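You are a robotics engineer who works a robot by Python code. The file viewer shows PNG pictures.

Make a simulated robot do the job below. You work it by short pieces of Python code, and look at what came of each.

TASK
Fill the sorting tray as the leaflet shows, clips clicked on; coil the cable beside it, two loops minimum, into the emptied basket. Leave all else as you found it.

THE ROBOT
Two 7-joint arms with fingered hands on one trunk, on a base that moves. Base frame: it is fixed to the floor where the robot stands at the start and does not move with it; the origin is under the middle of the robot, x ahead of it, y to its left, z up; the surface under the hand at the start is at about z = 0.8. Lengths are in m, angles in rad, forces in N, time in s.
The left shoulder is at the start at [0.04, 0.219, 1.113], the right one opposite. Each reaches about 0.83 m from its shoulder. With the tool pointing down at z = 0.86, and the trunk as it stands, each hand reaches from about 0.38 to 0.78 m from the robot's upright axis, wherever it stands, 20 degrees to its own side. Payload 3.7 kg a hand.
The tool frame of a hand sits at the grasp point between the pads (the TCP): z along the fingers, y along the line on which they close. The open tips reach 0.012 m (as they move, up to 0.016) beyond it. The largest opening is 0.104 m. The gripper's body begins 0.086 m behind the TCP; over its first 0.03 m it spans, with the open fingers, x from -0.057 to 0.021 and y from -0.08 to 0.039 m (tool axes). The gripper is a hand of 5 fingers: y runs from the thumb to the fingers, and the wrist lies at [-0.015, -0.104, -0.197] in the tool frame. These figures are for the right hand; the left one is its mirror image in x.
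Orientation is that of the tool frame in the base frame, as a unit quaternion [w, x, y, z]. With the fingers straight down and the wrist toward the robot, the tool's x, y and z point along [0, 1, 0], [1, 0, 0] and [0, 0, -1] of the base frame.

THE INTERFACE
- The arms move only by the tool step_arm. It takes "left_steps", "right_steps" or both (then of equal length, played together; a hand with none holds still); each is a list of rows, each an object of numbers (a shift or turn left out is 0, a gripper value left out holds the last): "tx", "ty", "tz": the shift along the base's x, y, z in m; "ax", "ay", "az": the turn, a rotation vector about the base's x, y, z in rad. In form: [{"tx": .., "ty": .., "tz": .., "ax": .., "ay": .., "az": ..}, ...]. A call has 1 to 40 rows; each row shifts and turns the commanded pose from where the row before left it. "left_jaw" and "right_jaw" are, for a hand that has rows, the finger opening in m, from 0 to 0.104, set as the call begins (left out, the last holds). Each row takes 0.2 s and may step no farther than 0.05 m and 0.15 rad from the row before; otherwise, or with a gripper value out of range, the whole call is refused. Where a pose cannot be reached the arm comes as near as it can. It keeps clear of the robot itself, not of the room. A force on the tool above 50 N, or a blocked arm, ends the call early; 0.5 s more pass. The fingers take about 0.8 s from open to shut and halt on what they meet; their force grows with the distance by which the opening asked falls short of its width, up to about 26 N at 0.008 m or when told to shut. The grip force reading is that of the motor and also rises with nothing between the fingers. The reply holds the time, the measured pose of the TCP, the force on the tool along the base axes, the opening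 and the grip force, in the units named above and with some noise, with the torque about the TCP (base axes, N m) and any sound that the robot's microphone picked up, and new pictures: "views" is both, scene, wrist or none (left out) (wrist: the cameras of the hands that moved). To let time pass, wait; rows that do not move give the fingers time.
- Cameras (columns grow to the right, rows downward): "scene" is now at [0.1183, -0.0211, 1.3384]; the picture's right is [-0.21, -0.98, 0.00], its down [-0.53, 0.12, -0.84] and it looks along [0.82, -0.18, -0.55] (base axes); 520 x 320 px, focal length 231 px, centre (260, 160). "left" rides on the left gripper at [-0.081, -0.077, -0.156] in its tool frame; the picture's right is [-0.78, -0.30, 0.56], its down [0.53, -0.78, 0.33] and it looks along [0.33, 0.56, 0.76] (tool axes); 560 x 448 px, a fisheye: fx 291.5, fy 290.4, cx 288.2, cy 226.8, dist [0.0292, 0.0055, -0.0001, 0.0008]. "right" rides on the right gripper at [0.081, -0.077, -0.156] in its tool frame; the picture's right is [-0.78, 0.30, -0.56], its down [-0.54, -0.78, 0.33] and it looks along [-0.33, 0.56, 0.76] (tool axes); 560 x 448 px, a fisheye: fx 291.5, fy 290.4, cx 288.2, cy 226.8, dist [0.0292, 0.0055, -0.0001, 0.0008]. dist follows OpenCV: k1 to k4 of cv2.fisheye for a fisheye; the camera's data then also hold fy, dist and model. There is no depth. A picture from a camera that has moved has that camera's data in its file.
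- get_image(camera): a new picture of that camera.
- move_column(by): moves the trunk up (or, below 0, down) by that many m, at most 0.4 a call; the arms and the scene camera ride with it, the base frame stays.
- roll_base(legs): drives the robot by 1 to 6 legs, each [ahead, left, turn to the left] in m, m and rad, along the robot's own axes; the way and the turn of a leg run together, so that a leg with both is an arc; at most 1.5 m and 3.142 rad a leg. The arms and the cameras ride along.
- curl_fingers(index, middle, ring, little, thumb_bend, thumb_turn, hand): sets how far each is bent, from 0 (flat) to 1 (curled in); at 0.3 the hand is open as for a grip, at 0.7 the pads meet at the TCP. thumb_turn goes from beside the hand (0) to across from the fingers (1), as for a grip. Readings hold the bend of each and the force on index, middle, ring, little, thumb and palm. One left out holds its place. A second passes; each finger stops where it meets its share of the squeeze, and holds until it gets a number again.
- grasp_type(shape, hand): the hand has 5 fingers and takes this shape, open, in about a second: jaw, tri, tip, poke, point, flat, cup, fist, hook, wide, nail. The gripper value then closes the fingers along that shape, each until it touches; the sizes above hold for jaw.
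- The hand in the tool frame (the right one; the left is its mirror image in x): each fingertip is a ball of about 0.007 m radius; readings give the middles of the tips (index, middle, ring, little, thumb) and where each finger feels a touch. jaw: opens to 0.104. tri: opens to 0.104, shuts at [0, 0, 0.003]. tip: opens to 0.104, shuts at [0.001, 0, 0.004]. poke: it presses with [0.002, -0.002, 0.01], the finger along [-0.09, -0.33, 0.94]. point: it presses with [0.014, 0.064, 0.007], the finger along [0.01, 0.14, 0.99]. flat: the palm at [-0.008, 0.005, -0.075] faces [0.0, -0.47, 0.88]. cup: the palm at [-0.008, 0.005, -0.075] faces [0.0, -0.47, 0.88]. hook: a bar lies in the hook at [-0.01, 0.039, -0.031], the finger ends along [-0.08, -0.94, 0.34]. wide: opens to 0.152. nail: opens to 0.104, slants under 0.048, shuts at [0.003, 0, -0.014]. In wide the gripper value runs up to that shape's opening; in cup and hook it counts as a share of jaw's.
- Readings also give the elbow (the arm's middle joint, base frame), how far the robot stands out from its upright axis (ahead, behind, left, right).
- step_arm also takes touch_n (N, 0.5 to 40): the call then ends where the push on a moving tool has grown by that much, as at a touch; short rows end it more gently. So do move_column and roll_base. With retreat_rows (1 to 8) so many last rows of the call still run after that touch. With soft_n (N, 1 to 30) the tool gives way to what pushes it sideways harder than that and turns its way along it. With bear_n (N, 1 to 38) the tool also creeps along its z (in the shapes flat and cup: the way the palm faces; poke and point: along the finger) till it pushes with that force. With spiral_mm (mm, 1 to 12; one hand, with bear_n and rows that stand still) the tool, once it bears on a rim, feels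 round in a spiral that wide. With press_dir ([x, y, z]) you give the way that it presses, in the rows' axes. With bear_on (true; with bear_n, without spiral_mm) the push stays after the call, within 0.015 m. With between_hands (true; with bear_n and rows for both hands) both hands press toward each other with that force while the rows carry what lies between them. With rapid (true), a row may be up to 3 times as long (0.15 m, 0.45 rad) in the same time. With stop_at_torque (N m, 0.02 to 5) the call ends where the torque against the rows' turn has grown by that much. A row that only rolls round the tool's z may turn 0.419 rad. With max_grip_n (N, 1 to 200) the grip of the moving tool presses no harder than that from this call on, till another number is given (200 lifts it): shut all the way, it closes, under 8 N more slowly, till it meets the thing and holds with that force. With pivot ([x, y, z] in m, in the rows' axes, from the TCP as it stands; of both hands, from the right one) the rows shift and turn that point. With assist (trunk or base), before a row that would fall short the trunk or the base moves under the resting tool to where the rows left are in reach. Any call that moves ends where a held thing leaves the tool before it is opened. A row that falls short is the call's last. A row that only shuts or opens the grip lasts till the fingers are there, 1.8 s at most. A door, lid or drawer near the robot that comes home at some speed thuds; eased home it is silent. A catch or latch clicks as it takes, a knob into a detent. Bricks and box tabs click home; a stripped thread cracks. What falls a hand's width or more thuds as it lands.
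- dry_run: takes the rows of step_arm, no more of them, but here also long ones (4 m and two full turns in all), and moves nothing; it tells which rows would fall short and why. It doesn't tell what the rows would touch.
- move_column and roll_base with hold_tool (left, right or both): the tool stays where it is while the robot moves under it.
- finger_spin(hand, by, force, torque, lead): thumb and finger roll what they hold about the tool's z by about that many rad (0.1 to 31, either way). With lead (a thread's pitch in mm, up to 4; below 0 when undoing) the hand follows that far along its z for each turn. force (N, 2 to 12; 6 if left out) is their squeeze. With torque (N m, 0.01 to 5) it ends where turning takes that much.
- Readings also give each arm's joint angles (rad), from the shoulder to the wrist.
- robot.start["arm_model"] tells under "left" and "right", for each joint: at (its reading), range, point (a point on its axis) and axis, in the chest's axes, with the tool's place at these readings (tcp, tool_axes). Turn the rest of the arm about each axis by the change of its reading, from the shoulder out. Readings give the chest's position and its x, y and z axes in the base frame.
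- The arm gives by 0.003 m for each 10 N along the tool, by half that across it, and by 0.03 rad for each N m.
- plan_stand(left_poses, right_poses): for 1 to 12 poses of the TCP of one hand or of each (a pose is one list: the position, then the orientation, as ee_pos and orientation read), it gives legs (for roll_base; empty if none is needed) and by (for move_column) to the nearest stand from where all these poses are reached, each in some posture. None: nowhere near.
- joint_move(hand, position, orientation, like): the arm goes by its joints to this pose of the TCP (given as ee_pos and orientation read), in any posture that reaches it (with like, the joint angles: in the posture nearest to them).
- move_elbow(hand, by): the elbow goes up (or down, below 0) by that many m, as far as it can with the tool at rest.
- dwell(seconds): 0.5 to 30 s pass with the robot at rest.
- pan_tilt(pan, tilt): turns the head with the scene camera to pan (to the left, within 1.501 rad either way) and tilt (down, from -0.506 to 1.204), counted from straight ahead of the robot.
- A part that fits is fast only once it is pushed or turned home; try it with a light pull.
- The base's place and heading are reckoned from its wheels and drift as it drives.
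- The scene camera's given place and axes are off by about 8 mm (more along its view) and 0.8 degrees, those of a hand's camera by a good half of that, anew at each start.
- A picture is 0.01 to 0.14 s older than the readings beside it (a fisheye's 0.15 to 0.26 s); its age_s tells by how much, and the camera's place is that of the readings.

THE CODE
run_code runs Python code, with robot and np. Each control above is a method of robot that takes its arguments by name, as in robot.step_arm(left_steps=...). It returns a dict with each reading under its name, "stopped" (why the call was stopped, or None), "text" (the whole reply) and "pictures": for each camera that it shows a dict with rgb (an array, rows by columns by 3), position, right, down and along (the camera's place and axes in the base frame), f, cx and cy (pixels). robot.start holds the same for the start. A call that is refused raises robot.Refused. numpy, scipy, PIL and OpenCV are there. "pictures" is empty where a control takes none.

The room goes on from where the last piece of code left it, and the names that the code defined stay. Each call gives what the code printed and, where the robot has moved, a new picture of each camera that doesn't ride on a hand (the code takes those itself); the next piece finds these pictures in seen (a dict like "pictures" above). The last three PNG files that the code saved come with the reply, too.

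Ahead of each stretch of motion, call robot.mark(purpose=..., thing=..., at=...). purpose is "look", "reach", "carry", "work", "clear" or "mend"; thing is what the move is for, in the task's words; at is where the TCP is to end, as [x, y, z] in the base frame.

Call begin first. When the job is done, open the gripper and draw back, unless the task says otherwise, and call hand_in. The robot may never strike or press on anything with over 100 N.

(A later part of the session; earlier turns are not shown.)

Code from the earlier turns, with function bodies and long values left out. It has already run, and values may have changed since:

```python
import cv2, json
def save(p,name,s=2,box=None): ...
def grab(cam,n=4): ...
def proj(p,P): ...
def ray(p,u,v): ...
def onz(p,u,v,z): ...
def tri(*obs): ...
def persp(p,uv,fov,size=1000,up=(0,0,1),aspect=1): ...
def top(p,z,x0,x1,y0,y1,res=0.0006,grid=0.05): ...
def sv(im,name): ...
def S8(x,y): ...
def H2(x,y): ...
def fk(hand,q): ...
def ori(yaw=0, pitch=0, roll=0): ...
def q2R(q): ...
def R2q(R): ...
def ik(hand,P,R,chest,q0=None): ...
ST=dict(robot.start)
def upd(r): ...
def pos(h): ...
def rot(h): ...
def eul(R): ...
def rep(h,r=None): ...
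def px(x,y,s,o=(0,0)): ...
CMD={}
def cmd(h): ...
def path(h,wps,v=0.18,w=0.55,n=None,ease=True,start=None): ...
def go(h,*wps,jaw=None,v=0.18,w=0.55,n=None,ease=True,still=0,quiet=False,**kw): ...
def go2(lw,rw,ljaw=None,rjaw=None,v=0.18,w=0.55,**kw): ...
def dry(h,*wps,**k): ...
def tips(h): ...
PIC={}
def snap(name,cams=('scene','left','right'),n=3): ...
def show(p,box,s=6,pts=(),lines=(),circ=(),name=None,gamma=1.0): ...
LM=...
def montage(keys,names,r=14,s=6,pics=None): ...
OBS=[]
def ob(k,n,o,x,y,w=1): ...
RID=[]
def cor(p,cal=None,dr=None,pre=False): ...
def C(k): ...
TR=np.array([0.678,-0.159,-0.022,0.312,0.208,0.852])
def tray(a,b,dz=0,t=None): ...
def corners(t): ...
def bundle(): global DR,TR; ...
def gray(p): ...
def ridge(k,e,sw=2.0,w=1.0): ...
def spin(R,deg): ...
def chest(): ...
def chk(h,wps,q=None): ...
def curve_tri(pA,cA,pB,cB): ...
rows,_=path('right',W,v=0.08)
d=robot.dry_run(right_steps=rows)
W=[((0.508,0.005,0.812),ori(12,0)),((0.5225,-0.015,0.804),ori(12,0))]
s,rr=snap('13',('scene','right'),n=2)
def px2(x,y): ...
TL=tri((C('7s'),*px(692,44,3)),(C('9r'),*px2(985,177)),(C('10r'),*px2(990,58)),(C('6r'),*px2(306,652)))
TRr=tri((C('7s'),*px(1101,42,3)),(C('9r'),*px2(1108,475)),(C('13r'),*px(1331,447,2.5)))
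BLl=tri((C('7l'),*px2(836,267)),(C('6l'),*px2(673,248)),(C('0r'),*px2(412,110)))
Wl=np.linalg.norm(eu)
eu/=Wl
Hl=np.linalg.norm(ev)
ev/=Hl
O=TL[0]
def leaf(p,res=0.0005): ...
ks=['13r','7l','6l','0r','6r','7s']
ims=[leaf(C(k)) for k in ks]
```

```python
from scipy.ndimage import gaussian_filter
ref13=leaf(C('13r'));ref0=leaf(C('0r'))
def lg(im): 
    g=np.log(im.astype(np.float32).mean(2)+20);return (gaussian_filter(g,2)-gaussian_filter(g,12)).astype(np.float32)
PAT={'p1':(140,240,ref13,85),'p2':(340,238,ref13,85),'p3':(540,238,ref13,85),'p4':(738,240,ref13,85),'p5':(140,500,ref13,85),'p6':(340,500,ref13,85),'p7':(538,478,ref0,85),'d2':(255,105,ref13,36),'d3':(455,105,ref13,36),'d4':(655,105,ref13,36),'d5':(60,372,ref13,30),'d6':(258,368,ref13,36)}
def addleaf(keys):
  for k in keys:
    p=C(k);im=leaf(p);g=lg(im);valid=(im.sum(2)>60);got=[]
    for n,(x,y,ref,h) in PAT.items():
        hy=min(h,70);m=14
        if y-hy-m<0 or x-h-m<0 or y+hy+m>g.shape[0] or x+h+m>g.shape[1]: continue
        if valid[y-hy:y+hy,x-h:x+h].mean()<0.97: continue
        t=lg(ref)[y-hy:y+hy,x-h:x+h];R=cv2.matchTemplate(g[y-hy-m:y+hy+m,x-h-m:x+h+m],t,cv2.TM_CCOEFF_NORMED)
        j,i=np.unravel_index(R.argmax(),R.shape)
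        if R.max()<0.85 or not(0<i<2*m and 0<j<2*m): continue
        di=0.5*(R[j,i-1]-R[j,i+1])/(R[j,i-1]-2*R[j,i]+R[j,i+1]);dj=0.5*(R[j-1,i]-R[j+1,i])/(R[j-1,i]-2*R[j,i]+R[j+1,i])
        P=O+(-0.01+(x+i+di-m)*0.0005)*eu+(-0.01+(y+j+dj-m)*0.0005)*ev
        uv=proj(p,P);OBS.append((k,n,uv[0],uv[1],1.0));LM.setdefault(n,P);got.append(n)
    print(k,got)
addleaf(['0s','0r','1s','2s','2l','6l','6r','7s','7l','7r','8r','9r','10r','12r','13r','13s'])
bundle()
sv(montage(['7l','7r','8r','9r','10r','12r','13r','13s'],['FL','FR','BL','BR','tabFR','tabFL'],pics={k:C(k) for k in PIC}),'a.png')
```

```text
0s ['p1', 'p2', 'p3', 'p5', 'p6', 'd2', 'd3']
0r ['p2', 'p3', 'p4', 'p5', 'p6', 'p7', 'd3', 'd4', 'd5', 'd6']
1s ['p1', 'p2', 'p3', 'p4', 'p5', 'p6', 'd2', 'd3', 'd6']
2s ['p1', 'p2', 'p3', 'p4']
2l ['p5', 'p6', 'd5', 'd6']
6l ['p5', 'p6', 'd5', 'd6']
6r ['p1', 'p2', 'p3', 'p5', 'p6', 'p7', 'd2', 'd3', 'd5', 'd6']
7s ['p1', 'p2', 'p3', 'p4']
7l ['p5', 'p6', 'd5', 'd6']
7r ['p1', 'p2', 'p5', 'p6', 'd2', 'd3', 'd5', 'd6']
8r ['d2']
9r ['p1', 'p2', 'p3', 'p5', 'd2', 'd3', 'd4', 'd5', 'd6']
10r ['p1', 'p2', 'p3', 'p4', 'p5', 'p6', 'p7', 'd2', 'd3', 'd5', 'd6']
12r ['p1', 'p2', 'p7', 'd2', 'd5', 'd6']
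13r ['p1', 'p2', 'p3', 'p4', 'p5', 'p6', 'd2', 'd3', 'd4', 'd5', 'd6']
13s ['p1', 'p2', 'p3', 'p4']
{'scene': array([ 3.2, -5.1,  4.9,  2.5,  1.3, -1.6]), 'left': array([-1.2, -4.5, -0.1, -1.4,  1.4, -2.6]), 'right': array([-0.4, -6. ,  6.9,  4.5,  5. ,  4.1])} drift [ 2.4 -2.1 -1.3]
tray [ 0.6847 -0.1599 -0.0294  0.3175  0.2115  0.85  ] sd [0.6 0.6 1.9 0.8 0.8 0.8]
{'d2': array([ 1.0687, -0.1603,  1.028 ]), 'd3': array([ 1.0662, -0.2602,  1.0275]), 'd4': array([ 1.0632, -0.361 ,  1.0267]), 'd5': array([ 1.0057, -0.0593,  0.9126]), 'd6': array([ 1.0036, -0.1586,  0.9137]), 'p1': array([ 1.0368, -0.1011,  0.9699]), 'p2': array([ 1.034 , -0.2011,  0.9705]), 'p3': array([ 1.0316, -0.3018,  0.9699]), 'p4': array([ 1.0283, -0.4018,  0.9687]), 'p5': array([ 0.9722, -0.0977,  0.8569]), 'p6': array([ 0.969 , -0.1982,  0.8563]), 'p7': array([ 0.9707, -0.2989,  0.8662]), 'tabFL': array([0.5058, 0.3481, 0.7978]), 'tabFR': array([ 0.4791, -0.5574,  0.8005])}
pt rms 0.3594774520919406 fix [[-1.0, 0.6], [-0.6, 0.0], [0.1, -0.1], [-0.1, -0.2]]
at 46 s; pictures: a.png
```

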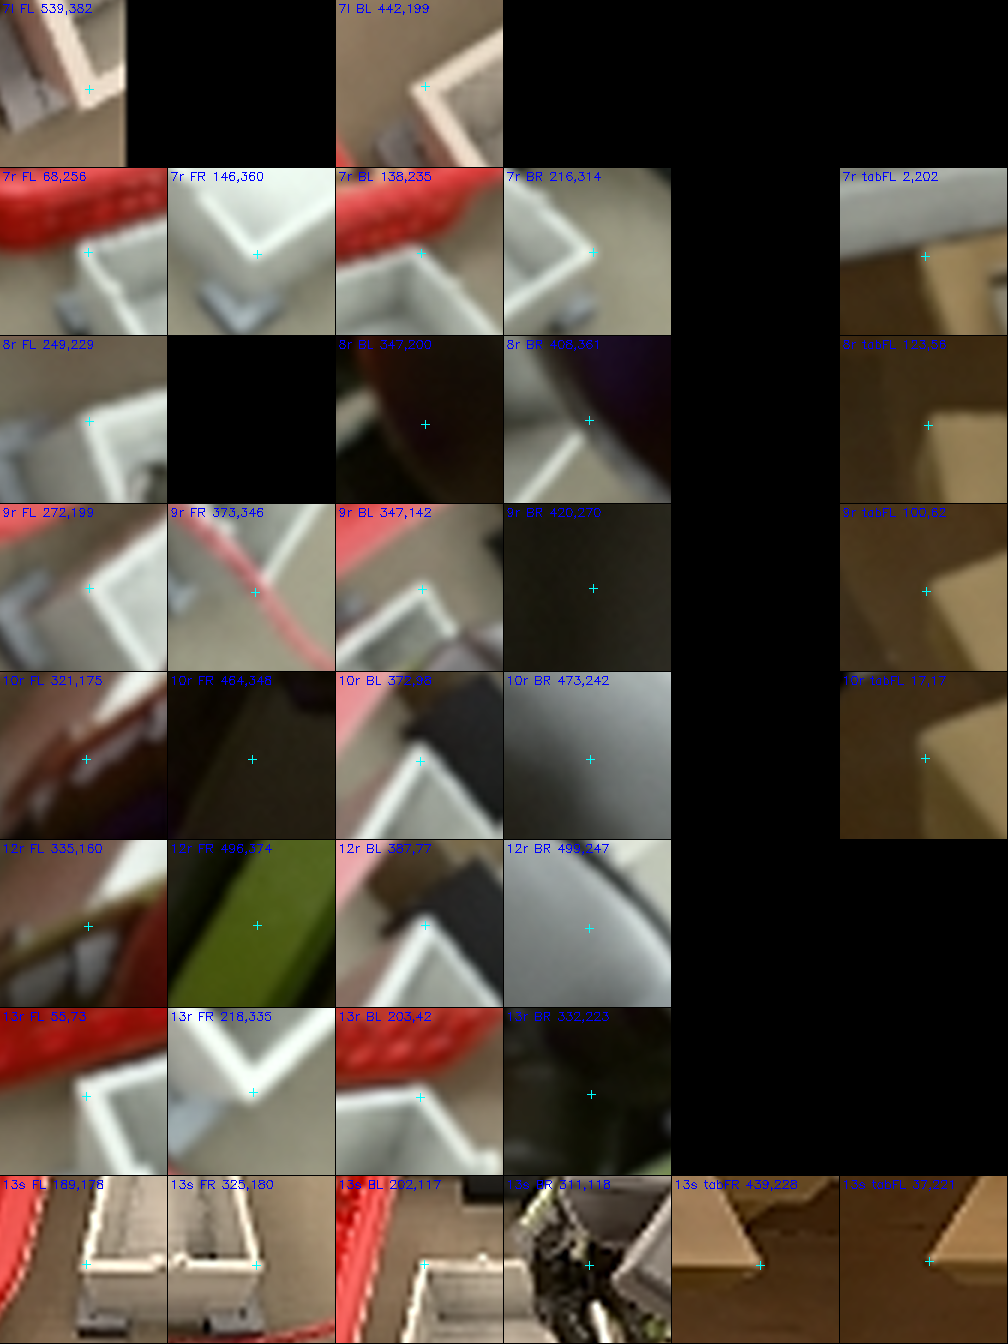

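```python
for a in [('7l','FL',(539,382),89,98),('7l','BL',(442,199),86,91),('7r','FL',(68,256),86,84),('7r','FR',(146,360),86,86),('7r','BL',(138,235),77,84),('7r','BR',(216,314),86,84),('7r','tabFL',(2,202),81,75),
('8r','FL',(249,229),89,84),('8r','tabFL',(123,56),89,77),('9r','FL',(272,199),93,83),('9r','BL',(347,142),87,82),('9r','tabFL',(100,62),88,80),('10r','BL',(372,98),85,82),('10r','tabFL',(17,17),80,68),('12r','BL',(387,77),91,85),
('13r','FL',(55,73),84,79),('13r','FR',(218,335),84,85),('13r','BL',(203,42),84,85),('13s','FL',(189,178),86,89),('13s','FR',(325,180),89,89),('13s','BL',(202,117),90,89),('13s','tabFR',(439,228),88,90),('13s','tabFL',(37,221),90,85)]: ob(*a)
bundle()
s,l,rr=snap('13',n=6)
show(C('13l'),(400,30,560,230),7,name='a.png',gamma=0.55)
show(C('6l'),(310,30,500,190),7,name='b.png',gamma=0.55)
show(C('13r'),(130,40,360,210),6,name='c.png',gamma=0.6)
```

```text
{'scene': array([ 1.8, -5.9,  6.4,  3. ,  0.1, -1.8]), 'left': array([-1.3, -5.8, -0.5, -0.3,  0.9, -2.2]), 'right': array([-0.5, -4.8,  6.7,  4.1,  5.3,  4.8])} drift [ 2.7 -1.3 -2. ]
tray [ 0.6847 -0.1598 -0.0296  0.3173  0.2113  0.8502] sd [0.4 0.4 1.3 0.4 0.5 0.6]
{'d2': array([ 1.0693, -0.1607,  1.0278]), 'd3': array([ 1.0667, -0.2606,  1.0272]), 'd4': array([ 1.0633, -0.3613,  1.0265]), 'd5': array([ 1.0063, -0.0597,  0.9121]), 'd6': array([ 1.0041, -0.159 ,  0.9133]), 'p1': array([ 1.0375, -0.1015,  0.9695]), 'p2': array([ 1.0345, -0.2015,  0.9701]), 'p3': array([ 1.0318, -0.3021,  0.9696]), 'p4': array([ 1.0276, -0.4018,  0.9686]), 'p5': array([ 0.9728, -0.0981,  0.8564]), 'p6': array([ 0.9697, -0.1986,  0.8557]), 'p7': array([ 0.9709, -0.2993,  0.866 ]), 'tabFL': array([0.5063, 0.349 , 0.7993]), 'tabFR': array([ 0.4793, -0.5573,  0.8   ])}
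pt rms 0.39341904865502686 fix [[-0.9, 0.5], [-0.6, -0.0], [0.0, 0.0], [-0.1, -0.2]]
at 46 s; pictures: a.png, b.png, c.png
```

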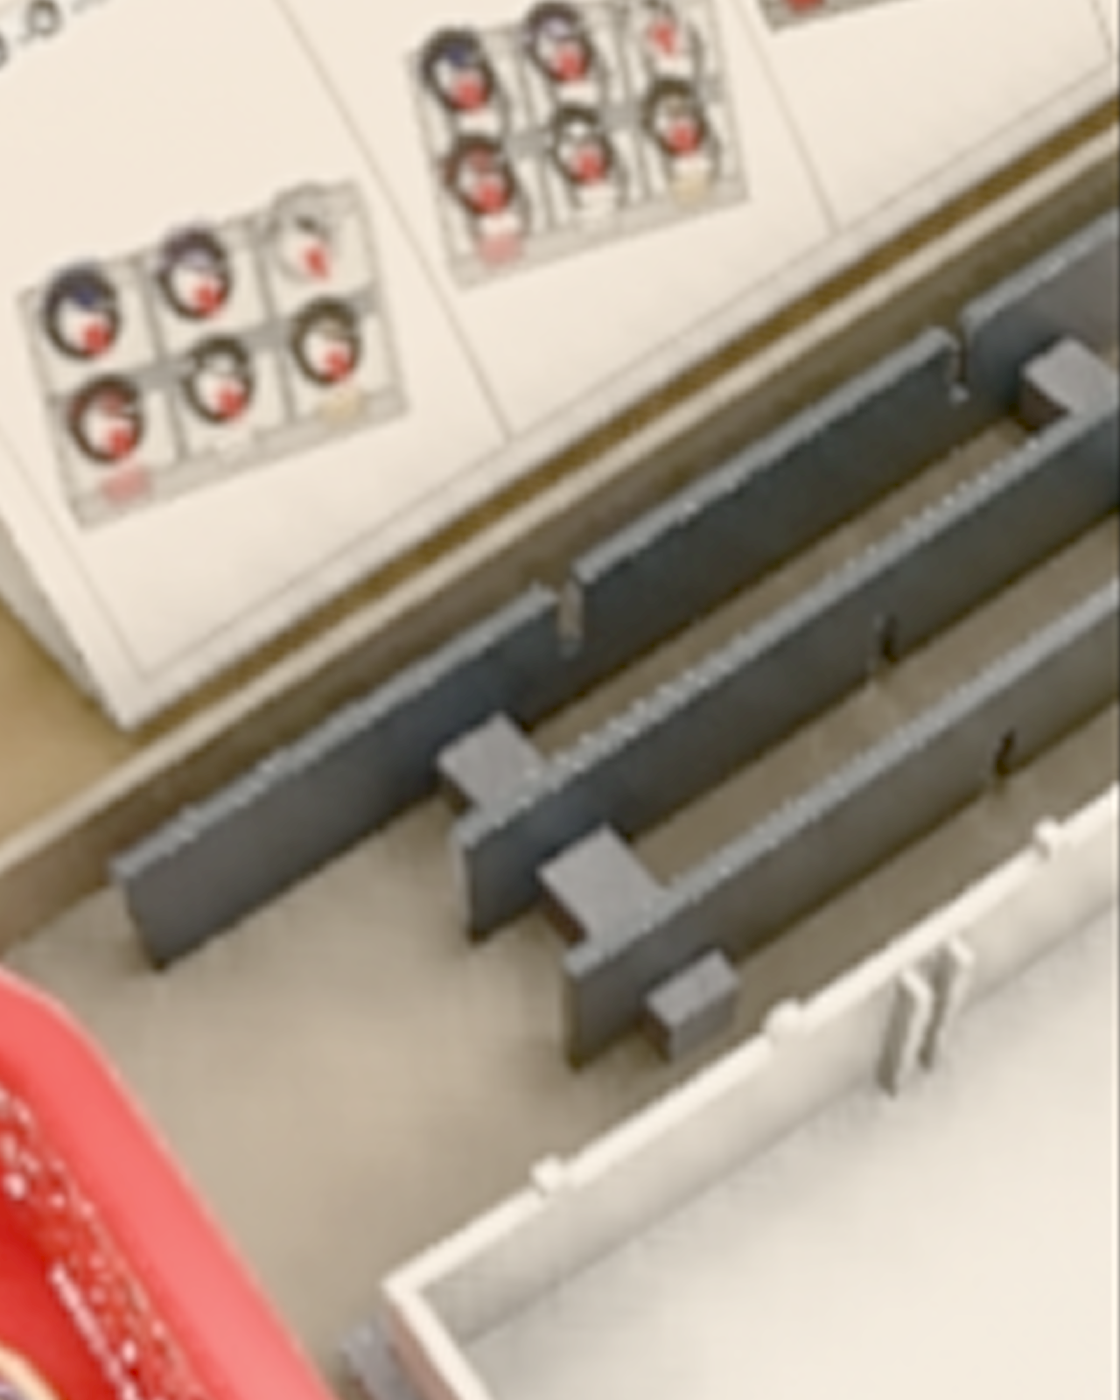

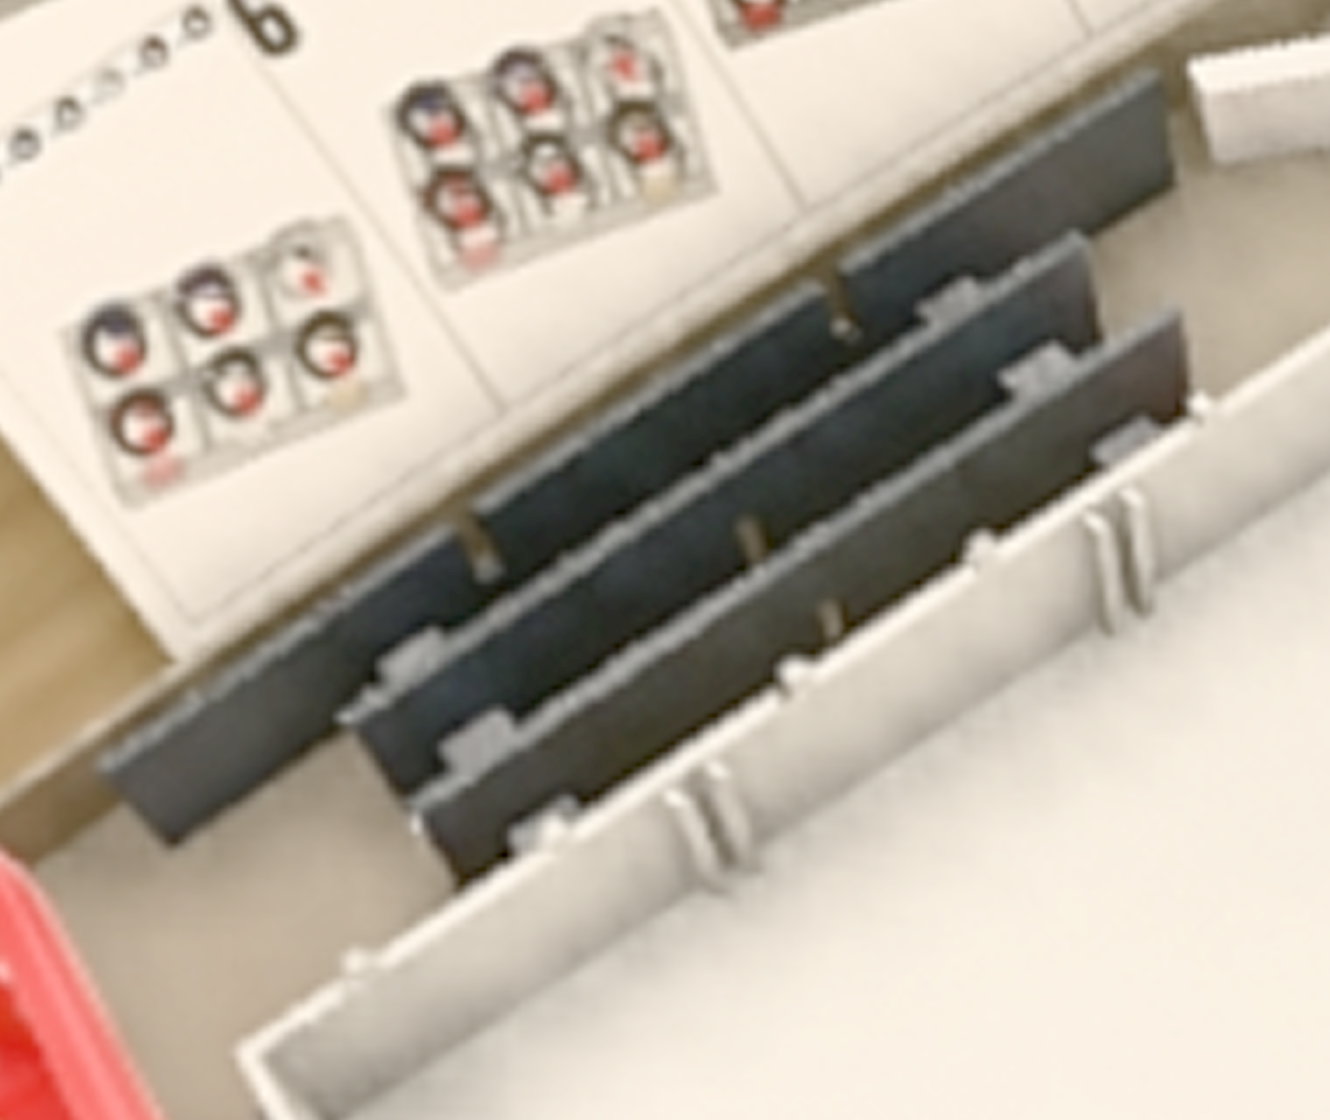

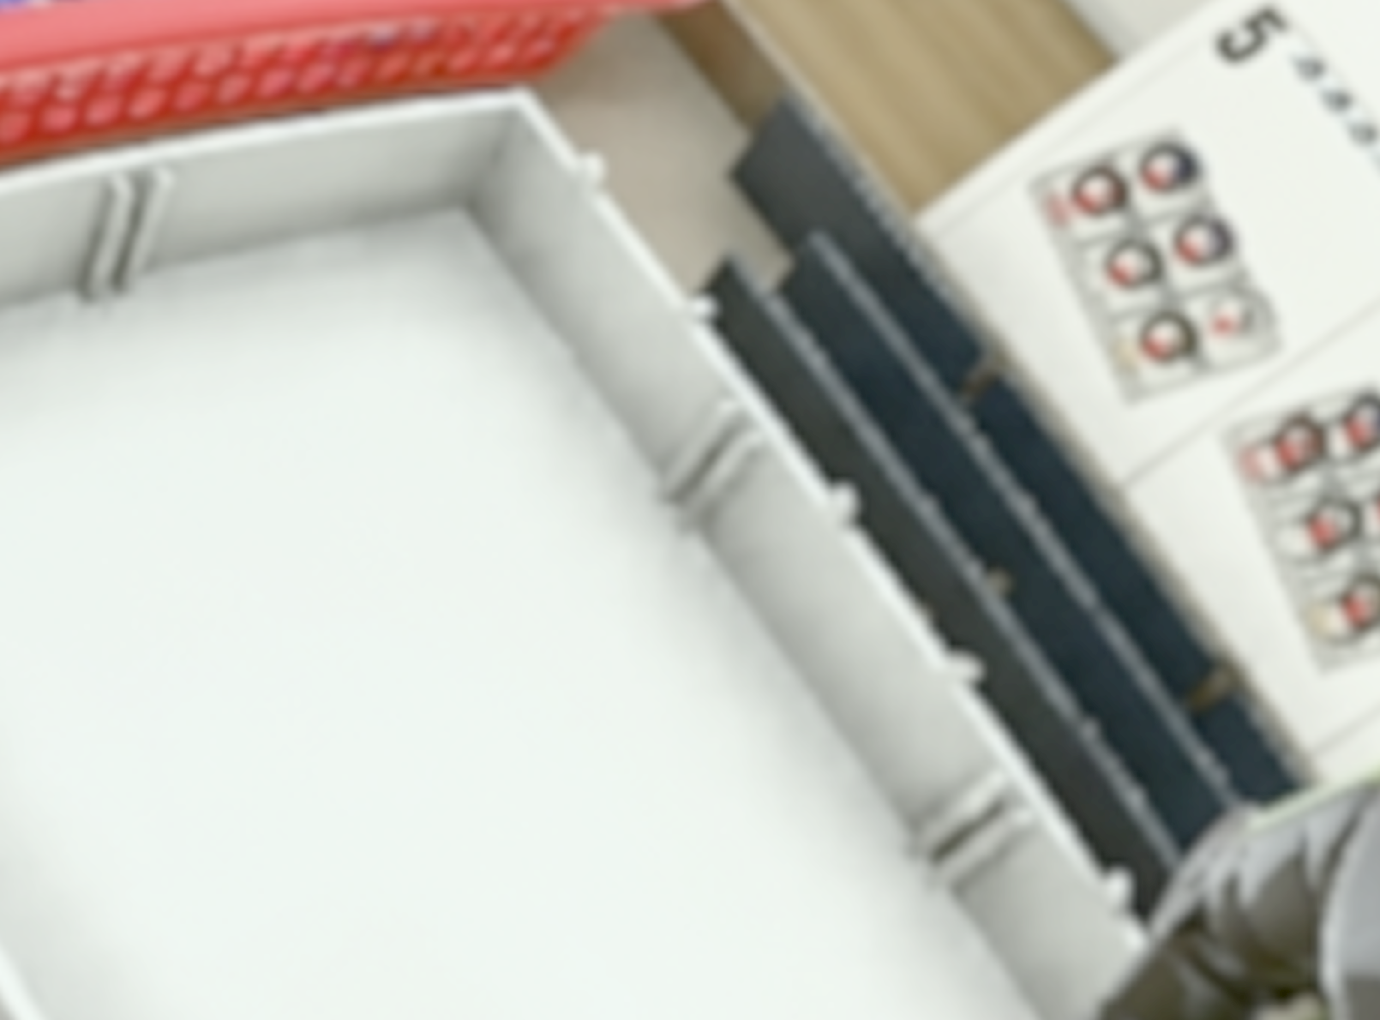

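```python
A=lambda x,y:(C('13l'),*px(x,y,7,(400,30)));B=lambda x,y:(C('6l'),*px(x,y,7,(310,30)));D=lambda x,y:(C('13r'),*px(x,y,6,(130,40)))
def totray(P):
    d=np.array(P)-[TR[0],TR[1],TR[5]];c,s=np.cos(TR[2]),np.sin(TR[2]);return np.round([c*d[0]+s*d[1],-s*d[0]+c*d[1],d[2]],4)
def tt(n,*o):
    X,e=tri(*o);print(n,np.round(X,4),'tray',totray(X),[x.tolist() for x in e]);return X
tt('long TL',A(116,868),B(102,765),D(787,100));tt('long BL',A(160,970),B(172,848),D(733,178))
tt('notch1',A(562,582),B(463,518),D(995,365));tt('notch2',A(955,322),B(830,280),D(1228,675));tt('notch1 bot',A(572,645),B(488,572))
tt('s2 TL',A(461,830),B(346,712),D(817,237));tt('s1 TL',A(570,963),B(418,808),D(730,257))
tt('nub1',A(548,1172),B(357,963),D(590,167));tt('nub2',A(785,1018),B(553,830),D(702,308));tt('nub3',A(1046,833),B(793,673),D(843,498));tt('nub4',B(980,545),D(964,665));tt('nub5',B(1197,404),D(1116,885))
tt('guide1',A(930,958),B(693,780),D(742,422));tt('guide2',B(1110,503),D(1008,800))
for n,o in [('long TR',B(1155,72)),('s2 TR',B(1082,238)),('s1 TR',B(1179,315))]: X=onz(*o,0.845);print(n,np.round(X,4),totray(X))
X=onz(*D(140,175),0.846);print('guideL',X,totray(X))
sv(top(C('13r'),TR[5],0.55,0.92,-0.35,0.03,0.00028,0.02),'a.png')
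```

```text
long TL [ 0.8926 -0.0114  0.844 ] tray [ 0.2035  0.1545 -0.0062] [[-0.1, 1.4], [0.2, -0.2], [0.8, -0.1]]
long BL [ 0.8899 -0.0119  0.8116] tray [ 0.2007  0.1539 -0.0386] [[-0.1, 0.8], [-0.1, -0.9], [-0.3, 0.1]]
notch1 [ 0.8879 -0.1134  0.8452] tray [ 0.2017  0.0524 -0.005 ] [[0.1, 1.6], [-0.0, -0.3], [1.0, -0.1]]
notch2 [ 0.8843 -0.218   0.8462] tray [ 0.2012 -0.0523 -0.004 ] [[0.4, 1.7], [-0.6, -0.8], [0.6, 0.2]]
notch1 bot [ 0.8861 -0.1128  0.8293] tray [ 0.1999  0.0529 -0.0209] [[-0.1, 1.3], [0.0, -1.1]]
s2 TL [ 0.8569 -0.0633  0.8476] tray [ 0.1693  0.1015 -0.0026] [[0.0, 1.3], [0.0, -0.2], [0.8, -0.1]]
s1 TL [ 0.8257 -0.0627  0.8452] tray [ 0.1381  0.1012 -0.0051] [[0.2, 1.6], [-0.4, -0.6], [0.6, 0.2]]
nub1 [ 0.7945 -0.0339  0.8543] tray [0.1061 0.1291 0.004 ] [[-0.0, 1.9], [-0.2, -0.9], [0.5, 0.2]]
nub2 [ 0.7933 -0.0812  0.8547] tray [0.1062 0.0818 0.0045] [[0.0, 1.2], [-0.2, -0.9], [0.1, 0.2]]
nub3 [ 0.7916 -0.1388  0.8548] tray [0.1063 0.0241 0.0046] [[0.2, 1.5], [-0.5, -1.0], [0.2, 0.3]]
nub4 [ 0.7886 -0.1854  0.8561] tray [ 0.1046 -0.0225  0.0059] [[-0.0, -0.1], [-0.1, 0.0]]
nub5 [ 0.7883 -0.2438  0.8541] tray [ 0.106  -0.0809  0.0039] [[-0.0, -0.2], [-0.2, 0.0]]
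guide1 [ 0.7886 -0.11    0.8483] tray [ 0.1023  0.0528 -0.0019] [[0.2, 2.0], [-0.4, -0.7], [0.8, 0.2]]
guide2 [ 0.7842 -0.2152  0.8479] tray [ 0.1011 -0.0525 -0.0023] [[0.1, 0.4], [0.5, -0.1]]
long TR [ 0.8813 -0.3211  0.845 ] [ 0.2013 -0.1554 -0.0052]
s2 TR [ 0.8504 -0.2671  0.845 ] [ 0.1689 -0.1024 -0.0052]
s1 TR [ 0.8169 -0.265   0.845 ] [ 0.1352 -0.1012 -0.0052]
guideL [ 0.69184175 -0.00255023  0.846     ] [ 0.0025  0.1574 -0.0042]
at 46 s; pictures: a.png
```

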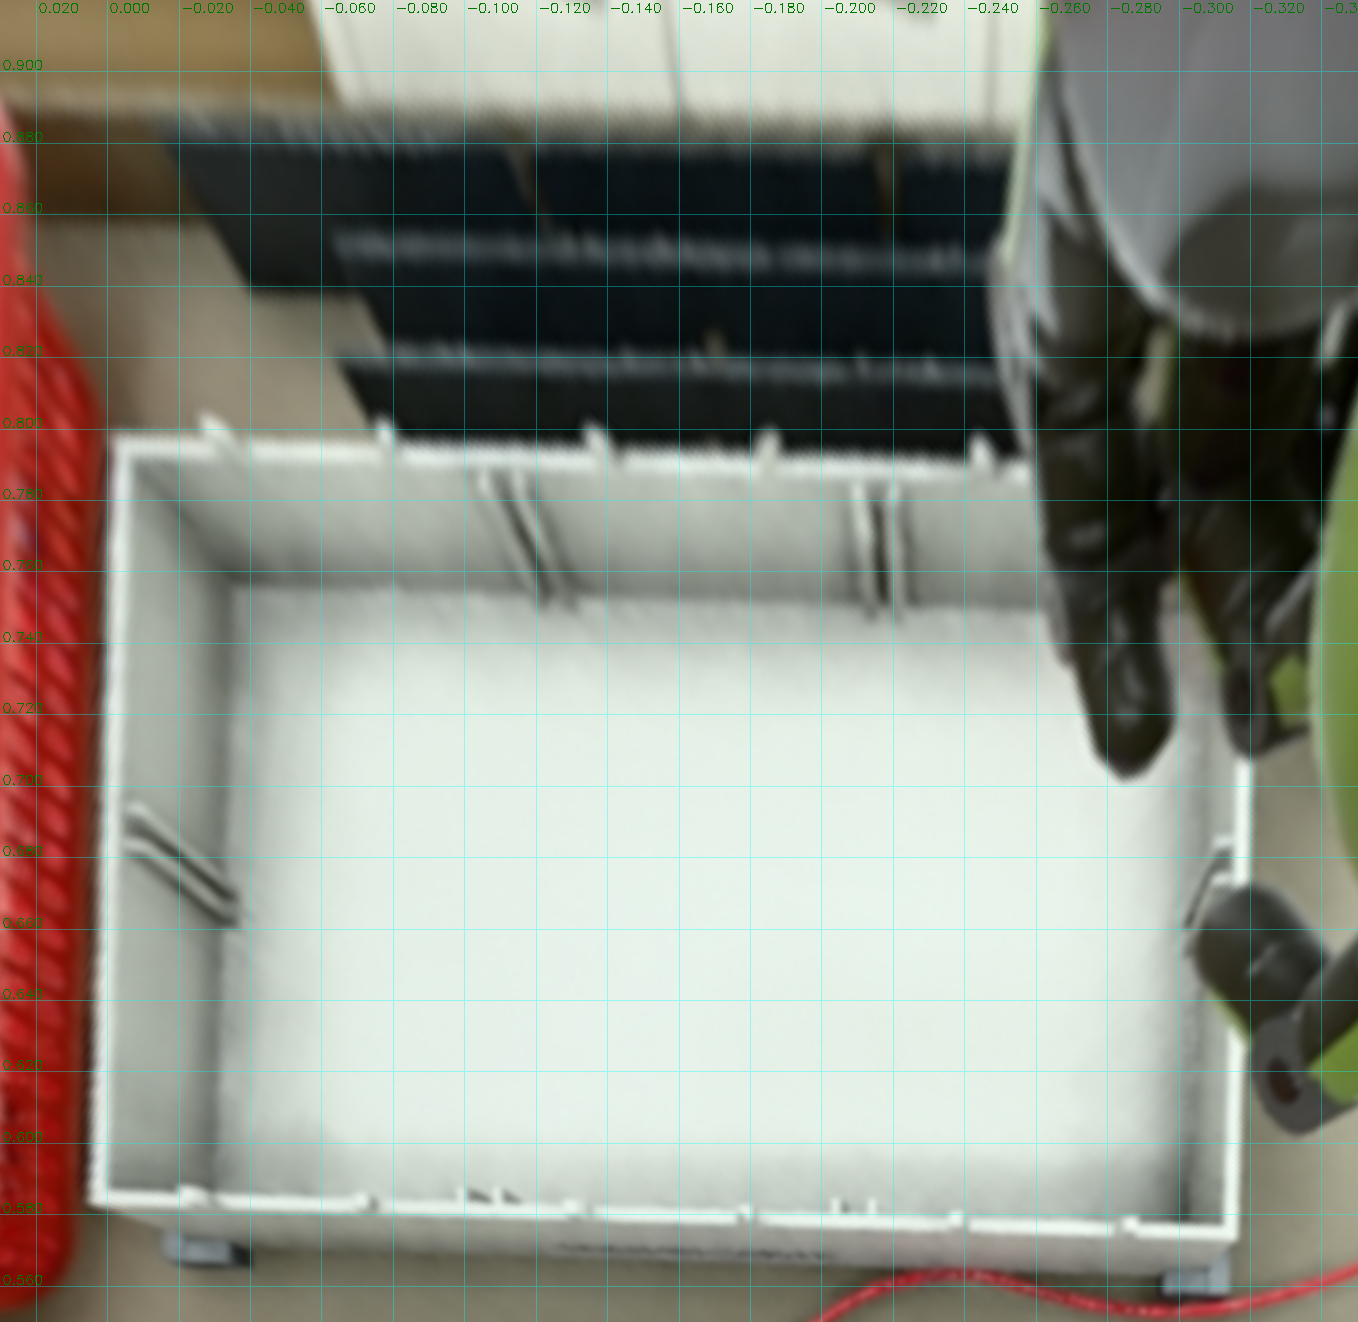

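```python
TY=np.degrees(TR[2])
G=tray(0.2015,0.0);print(G)
W=[((0.76,-0.21,0.94),ori(8,0)),((G[0],G[1],0.885),ori(TY,0))]
rows,_=path('right',W+[((G[0],G[1],0.838),ori(TY,0))]);d=robot.dry_run(right_steps=rows);print(d['text'][:400])
chk('right',W+[((G[0],G[1],0.838),ori(TY,0))])
```

```text
[ 0.88610261 -0.16575346  0.85021026]
every row is in reach
right fingertips at the last pose, as now bent (base frame): [[0.905, -0.162, 0.849], [0.881, -0.173, 0.882], [0.877, -0.189, 0.891], [0.875, -0.2, 0.897], [0.865, -0.162, 0.85]]
[ 0.76 -0.21  0.94] [ 1.47  0.51 -1.35  1.61  0.97 -1.37  0.95] 0.0 0.0 elb [ 0.51 -0.49  1.09] toolx [-0.14  0.99  0.  ]
[ 0.886 -0.166  0.885] [ 1.46  0.03 -1.39  0.7   0.93 -1.11  0.78] 0.0 0.0 elb [ 0.54 -0.34  1.08] toolx [0.03 1.   0.  ]
[ 0.886 -0.166  0.838] [ 1.39  0.01 -1.41  0.65  0.9  -1.03  0.79] 0.0 0.0 elb [ 0.53 -0.33  1.05] toolx [0.03 1.   0.  ]
at 46 s; pictures: scene
```

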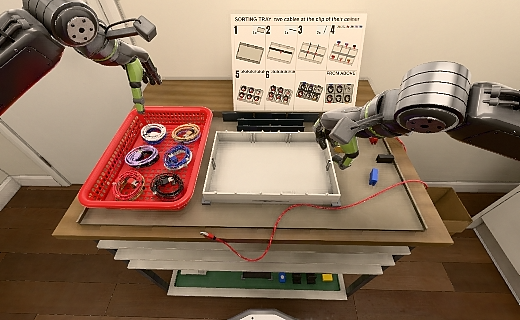

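```python
robot.mark(purpose='reach',thing='long divider',at=[G[0],G[1],0.838])
r=upd(robot.grasp_type(shape='tri',hand='right'))
CMD.pop('right',None)
r=go('right',*W,jaw=0.014);print(ST['right_fingertips'],ST['right_bend'])
s,l,rr=snap('14',n=4)
tp=tips('right');circ=[(tp[i],0.007) for i in (0,1,4)]
def plate(a,L,z0=0.808,z1=0.845): 
    f=lambda b,z:np.r_[tray(a,b)[:2],z];return [f(L/2,z0),f(L/2,z1),f(-L/2,z1),f(-L/2,z0)]
LN=[plate(0.2015,0.31),plate(0.169,0.204),plate(0.137,0.204)]
show(C('14r'),(90,100,420,448),4,circ=circ,lines=LN,name='a.png',gamma=0.7)
show(C('14l'),(400,0,560,200),6,circ=circ,lines=LN,name='b.png',gamma=0.7)
save(s,'c.png',3)
```

```text
r [ 0.8841 -0.1638  0.8832] [-1.5 -0.2 -0.1] F [-0.8, -0.5, -0.6] M [-0.01, -0.01, -0.01] gap 0.014 gf 0.0 ff [0.0, 0.0, 0.0, 0.0, 0.0, 0.0]  | right joints allow a turn about the tool's z of: [0.524, -0.698] | heard: thud, thud
[[0.0093, 0.0129, 0.0025], [-0.0079, 0.0144, 0.0037], [-0.0252, -0.0074, -0.0565], [-0.0358, -0.0079, -0.0619], [0.0002, -0.0154, 0.0029]] [0.65, 0.65, 0.95, 0.96, 0.65, 1.0]
at 51 s; pictures: scene, a.png, b.png, c.png
```

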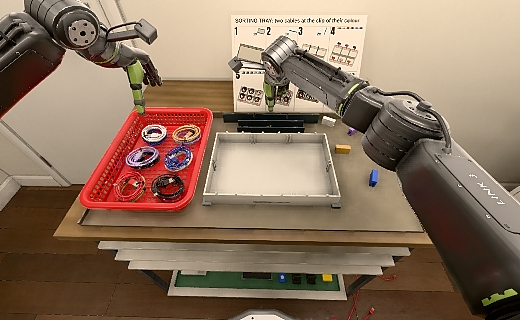

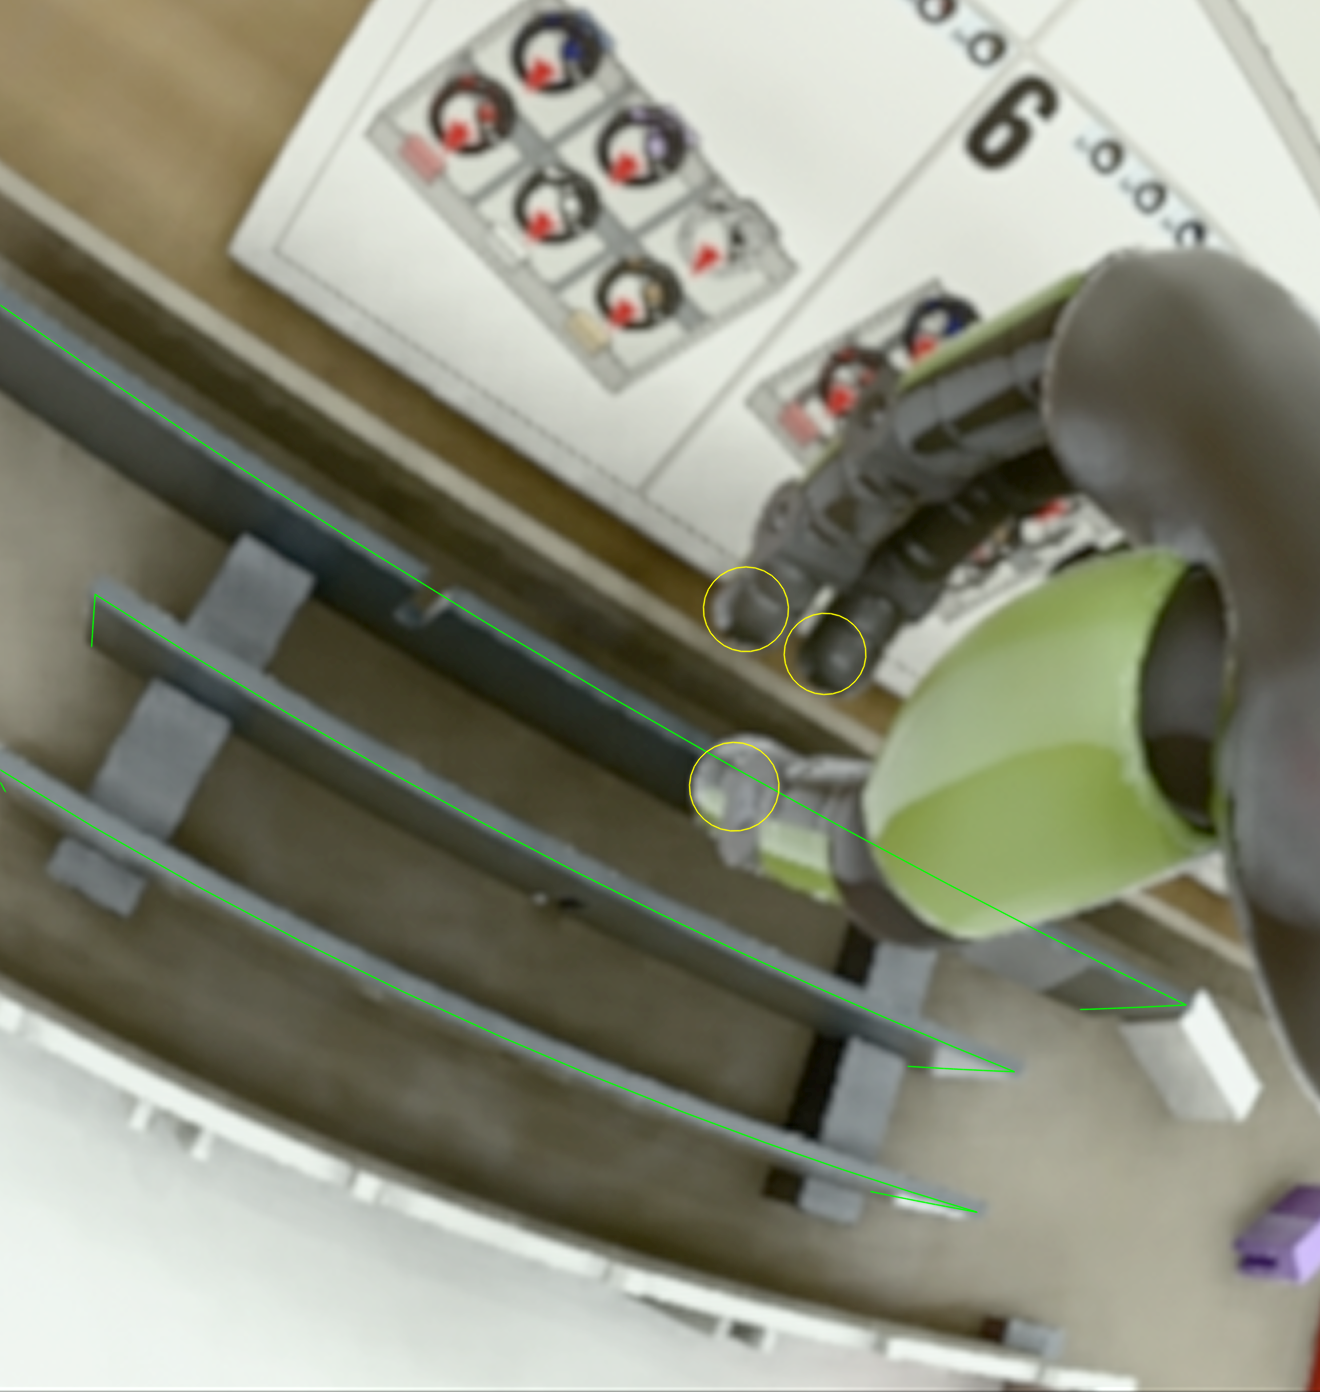

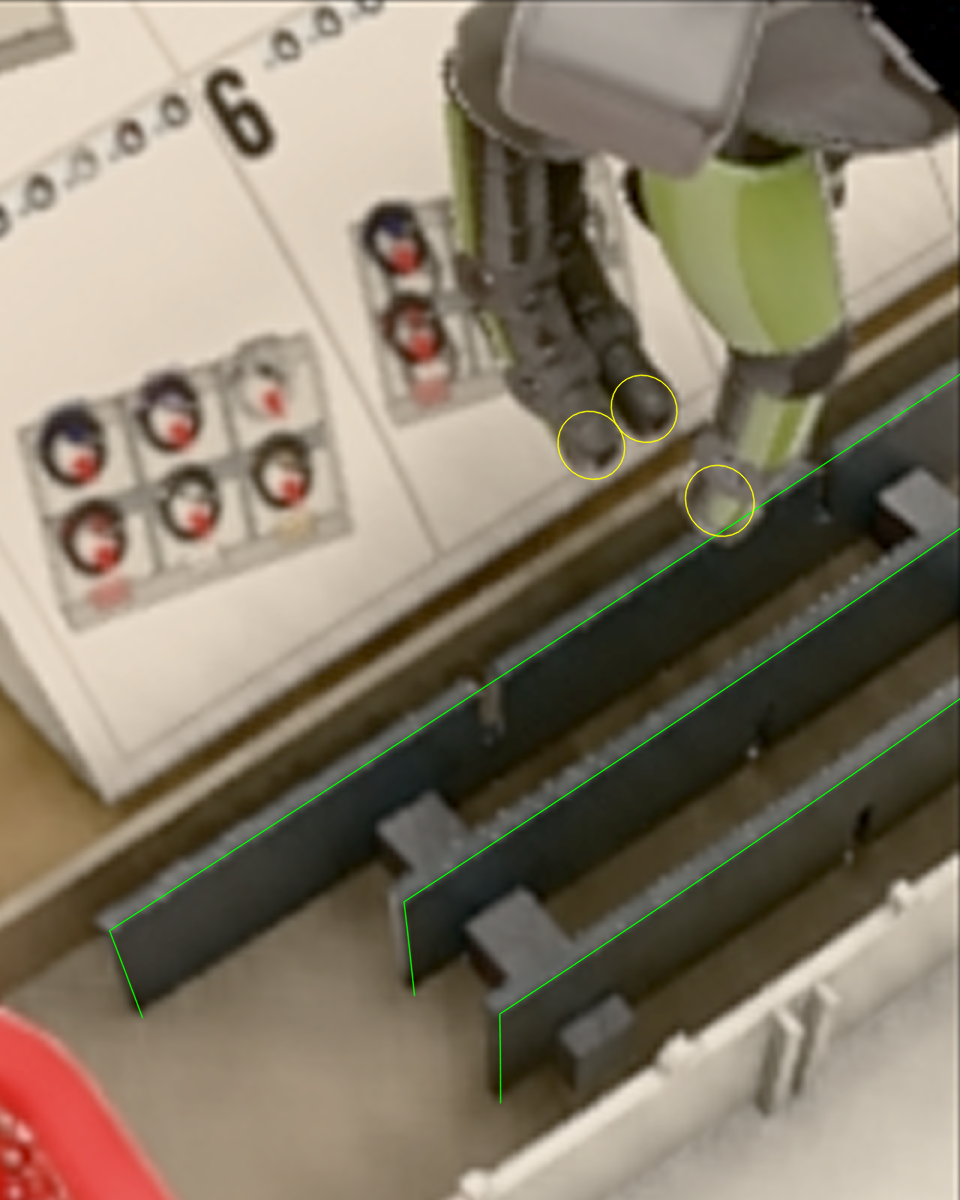

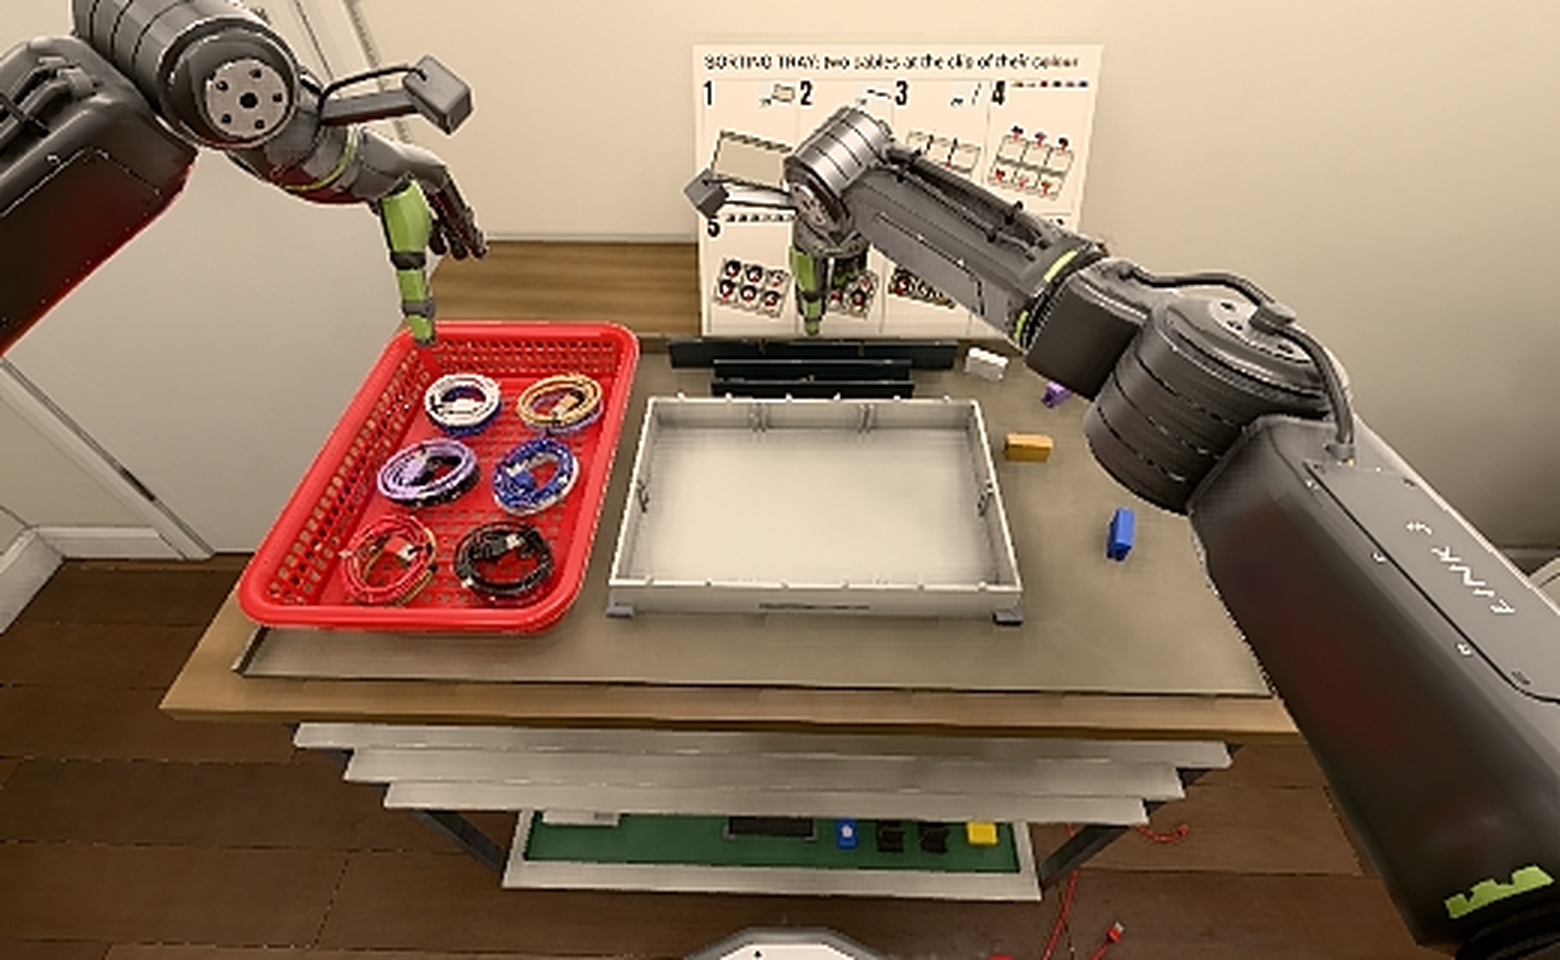

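```python
s=C('14s')
for x,y in [(1115,930),(1180,830),(1075,830),(1045,950),(1000,958)]: print(np.round(onz(s,*px(x,y,3),0.003),3))
def fine(h): CMD.pop(h,None)
G=tray(0.2034,0.0);fine('right')
r=go('right',((G[0],G[1],0.862),ori(TY,0)),v=0.08)
fine('right')
r=go('right',((G[0],G[1],0.8395),ori(TY,0)),v=0.03,touch_n=2.5,ease=False)
print(totray(pos('right')))
s,l,rr=snap('15',n=2);tp=tips('right');circ=[(tp[i],0.007) for i in (0,1,4)]
LN=[plate(0.2025,0.31,z1=0.847),plate(0.170,0.204,z1=0.847),plate(0.138,0.204,z1=0.847)]
show(C('15r'),(150,160,400,400),4,circ=circ,lines=LN,name='a.png',gamma=0.7)
show(C('15l'),(440,40,560,170),7,circ=circ,name='b.png',gamma=0.7)
```

```text
[ 0.462 -0.657  0.003]
[ 0.608 -0.816  0.003]
[ 0.609 -0.634  0.003]
[ 0.436 -0.538  0.003]
[ 0.426 -0.465  0.003]
r [ 0.887  -0.1663  0.8609] [-1.9  0.1 -0.1] F [-0.1, -0.6, -0.6] M [-0.01, -0.04, -0.02] gap 0.014 gf 0.0 ff [0.0, 0.0, 0.1, 0.0, 0.0, 0.0]  | right joints allow a turn about the tool's z of: [0.349, -0.698]
r [ 0.8887 -0.1672  0.8429] [-1.5  0.1  0.2] F [-0.8, -0.5, 1.3] M [-0.01, -0.04, 0.01] gap 0.0127 gf 0.1 ff [1.1, 1.2, 0.1, 0.0, 0.2, 0.0]  STOP:stopped in row 4 (right hand): the force on the tool changed by as much as was asked; the commanded pose now lies on the row's line, as far along as the tool got | right joints allow a turn about the tool's z of: [0.349, -0.698] | stopped in row 4 (right hand): the force on the tool changed by as much as was asked; the commanded pose now lies on the row's line, as far along as the tool got
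[ 0.2041 -0.0014 -0.0073]
at 54 s; pictures: scene, a.png, b.png
```

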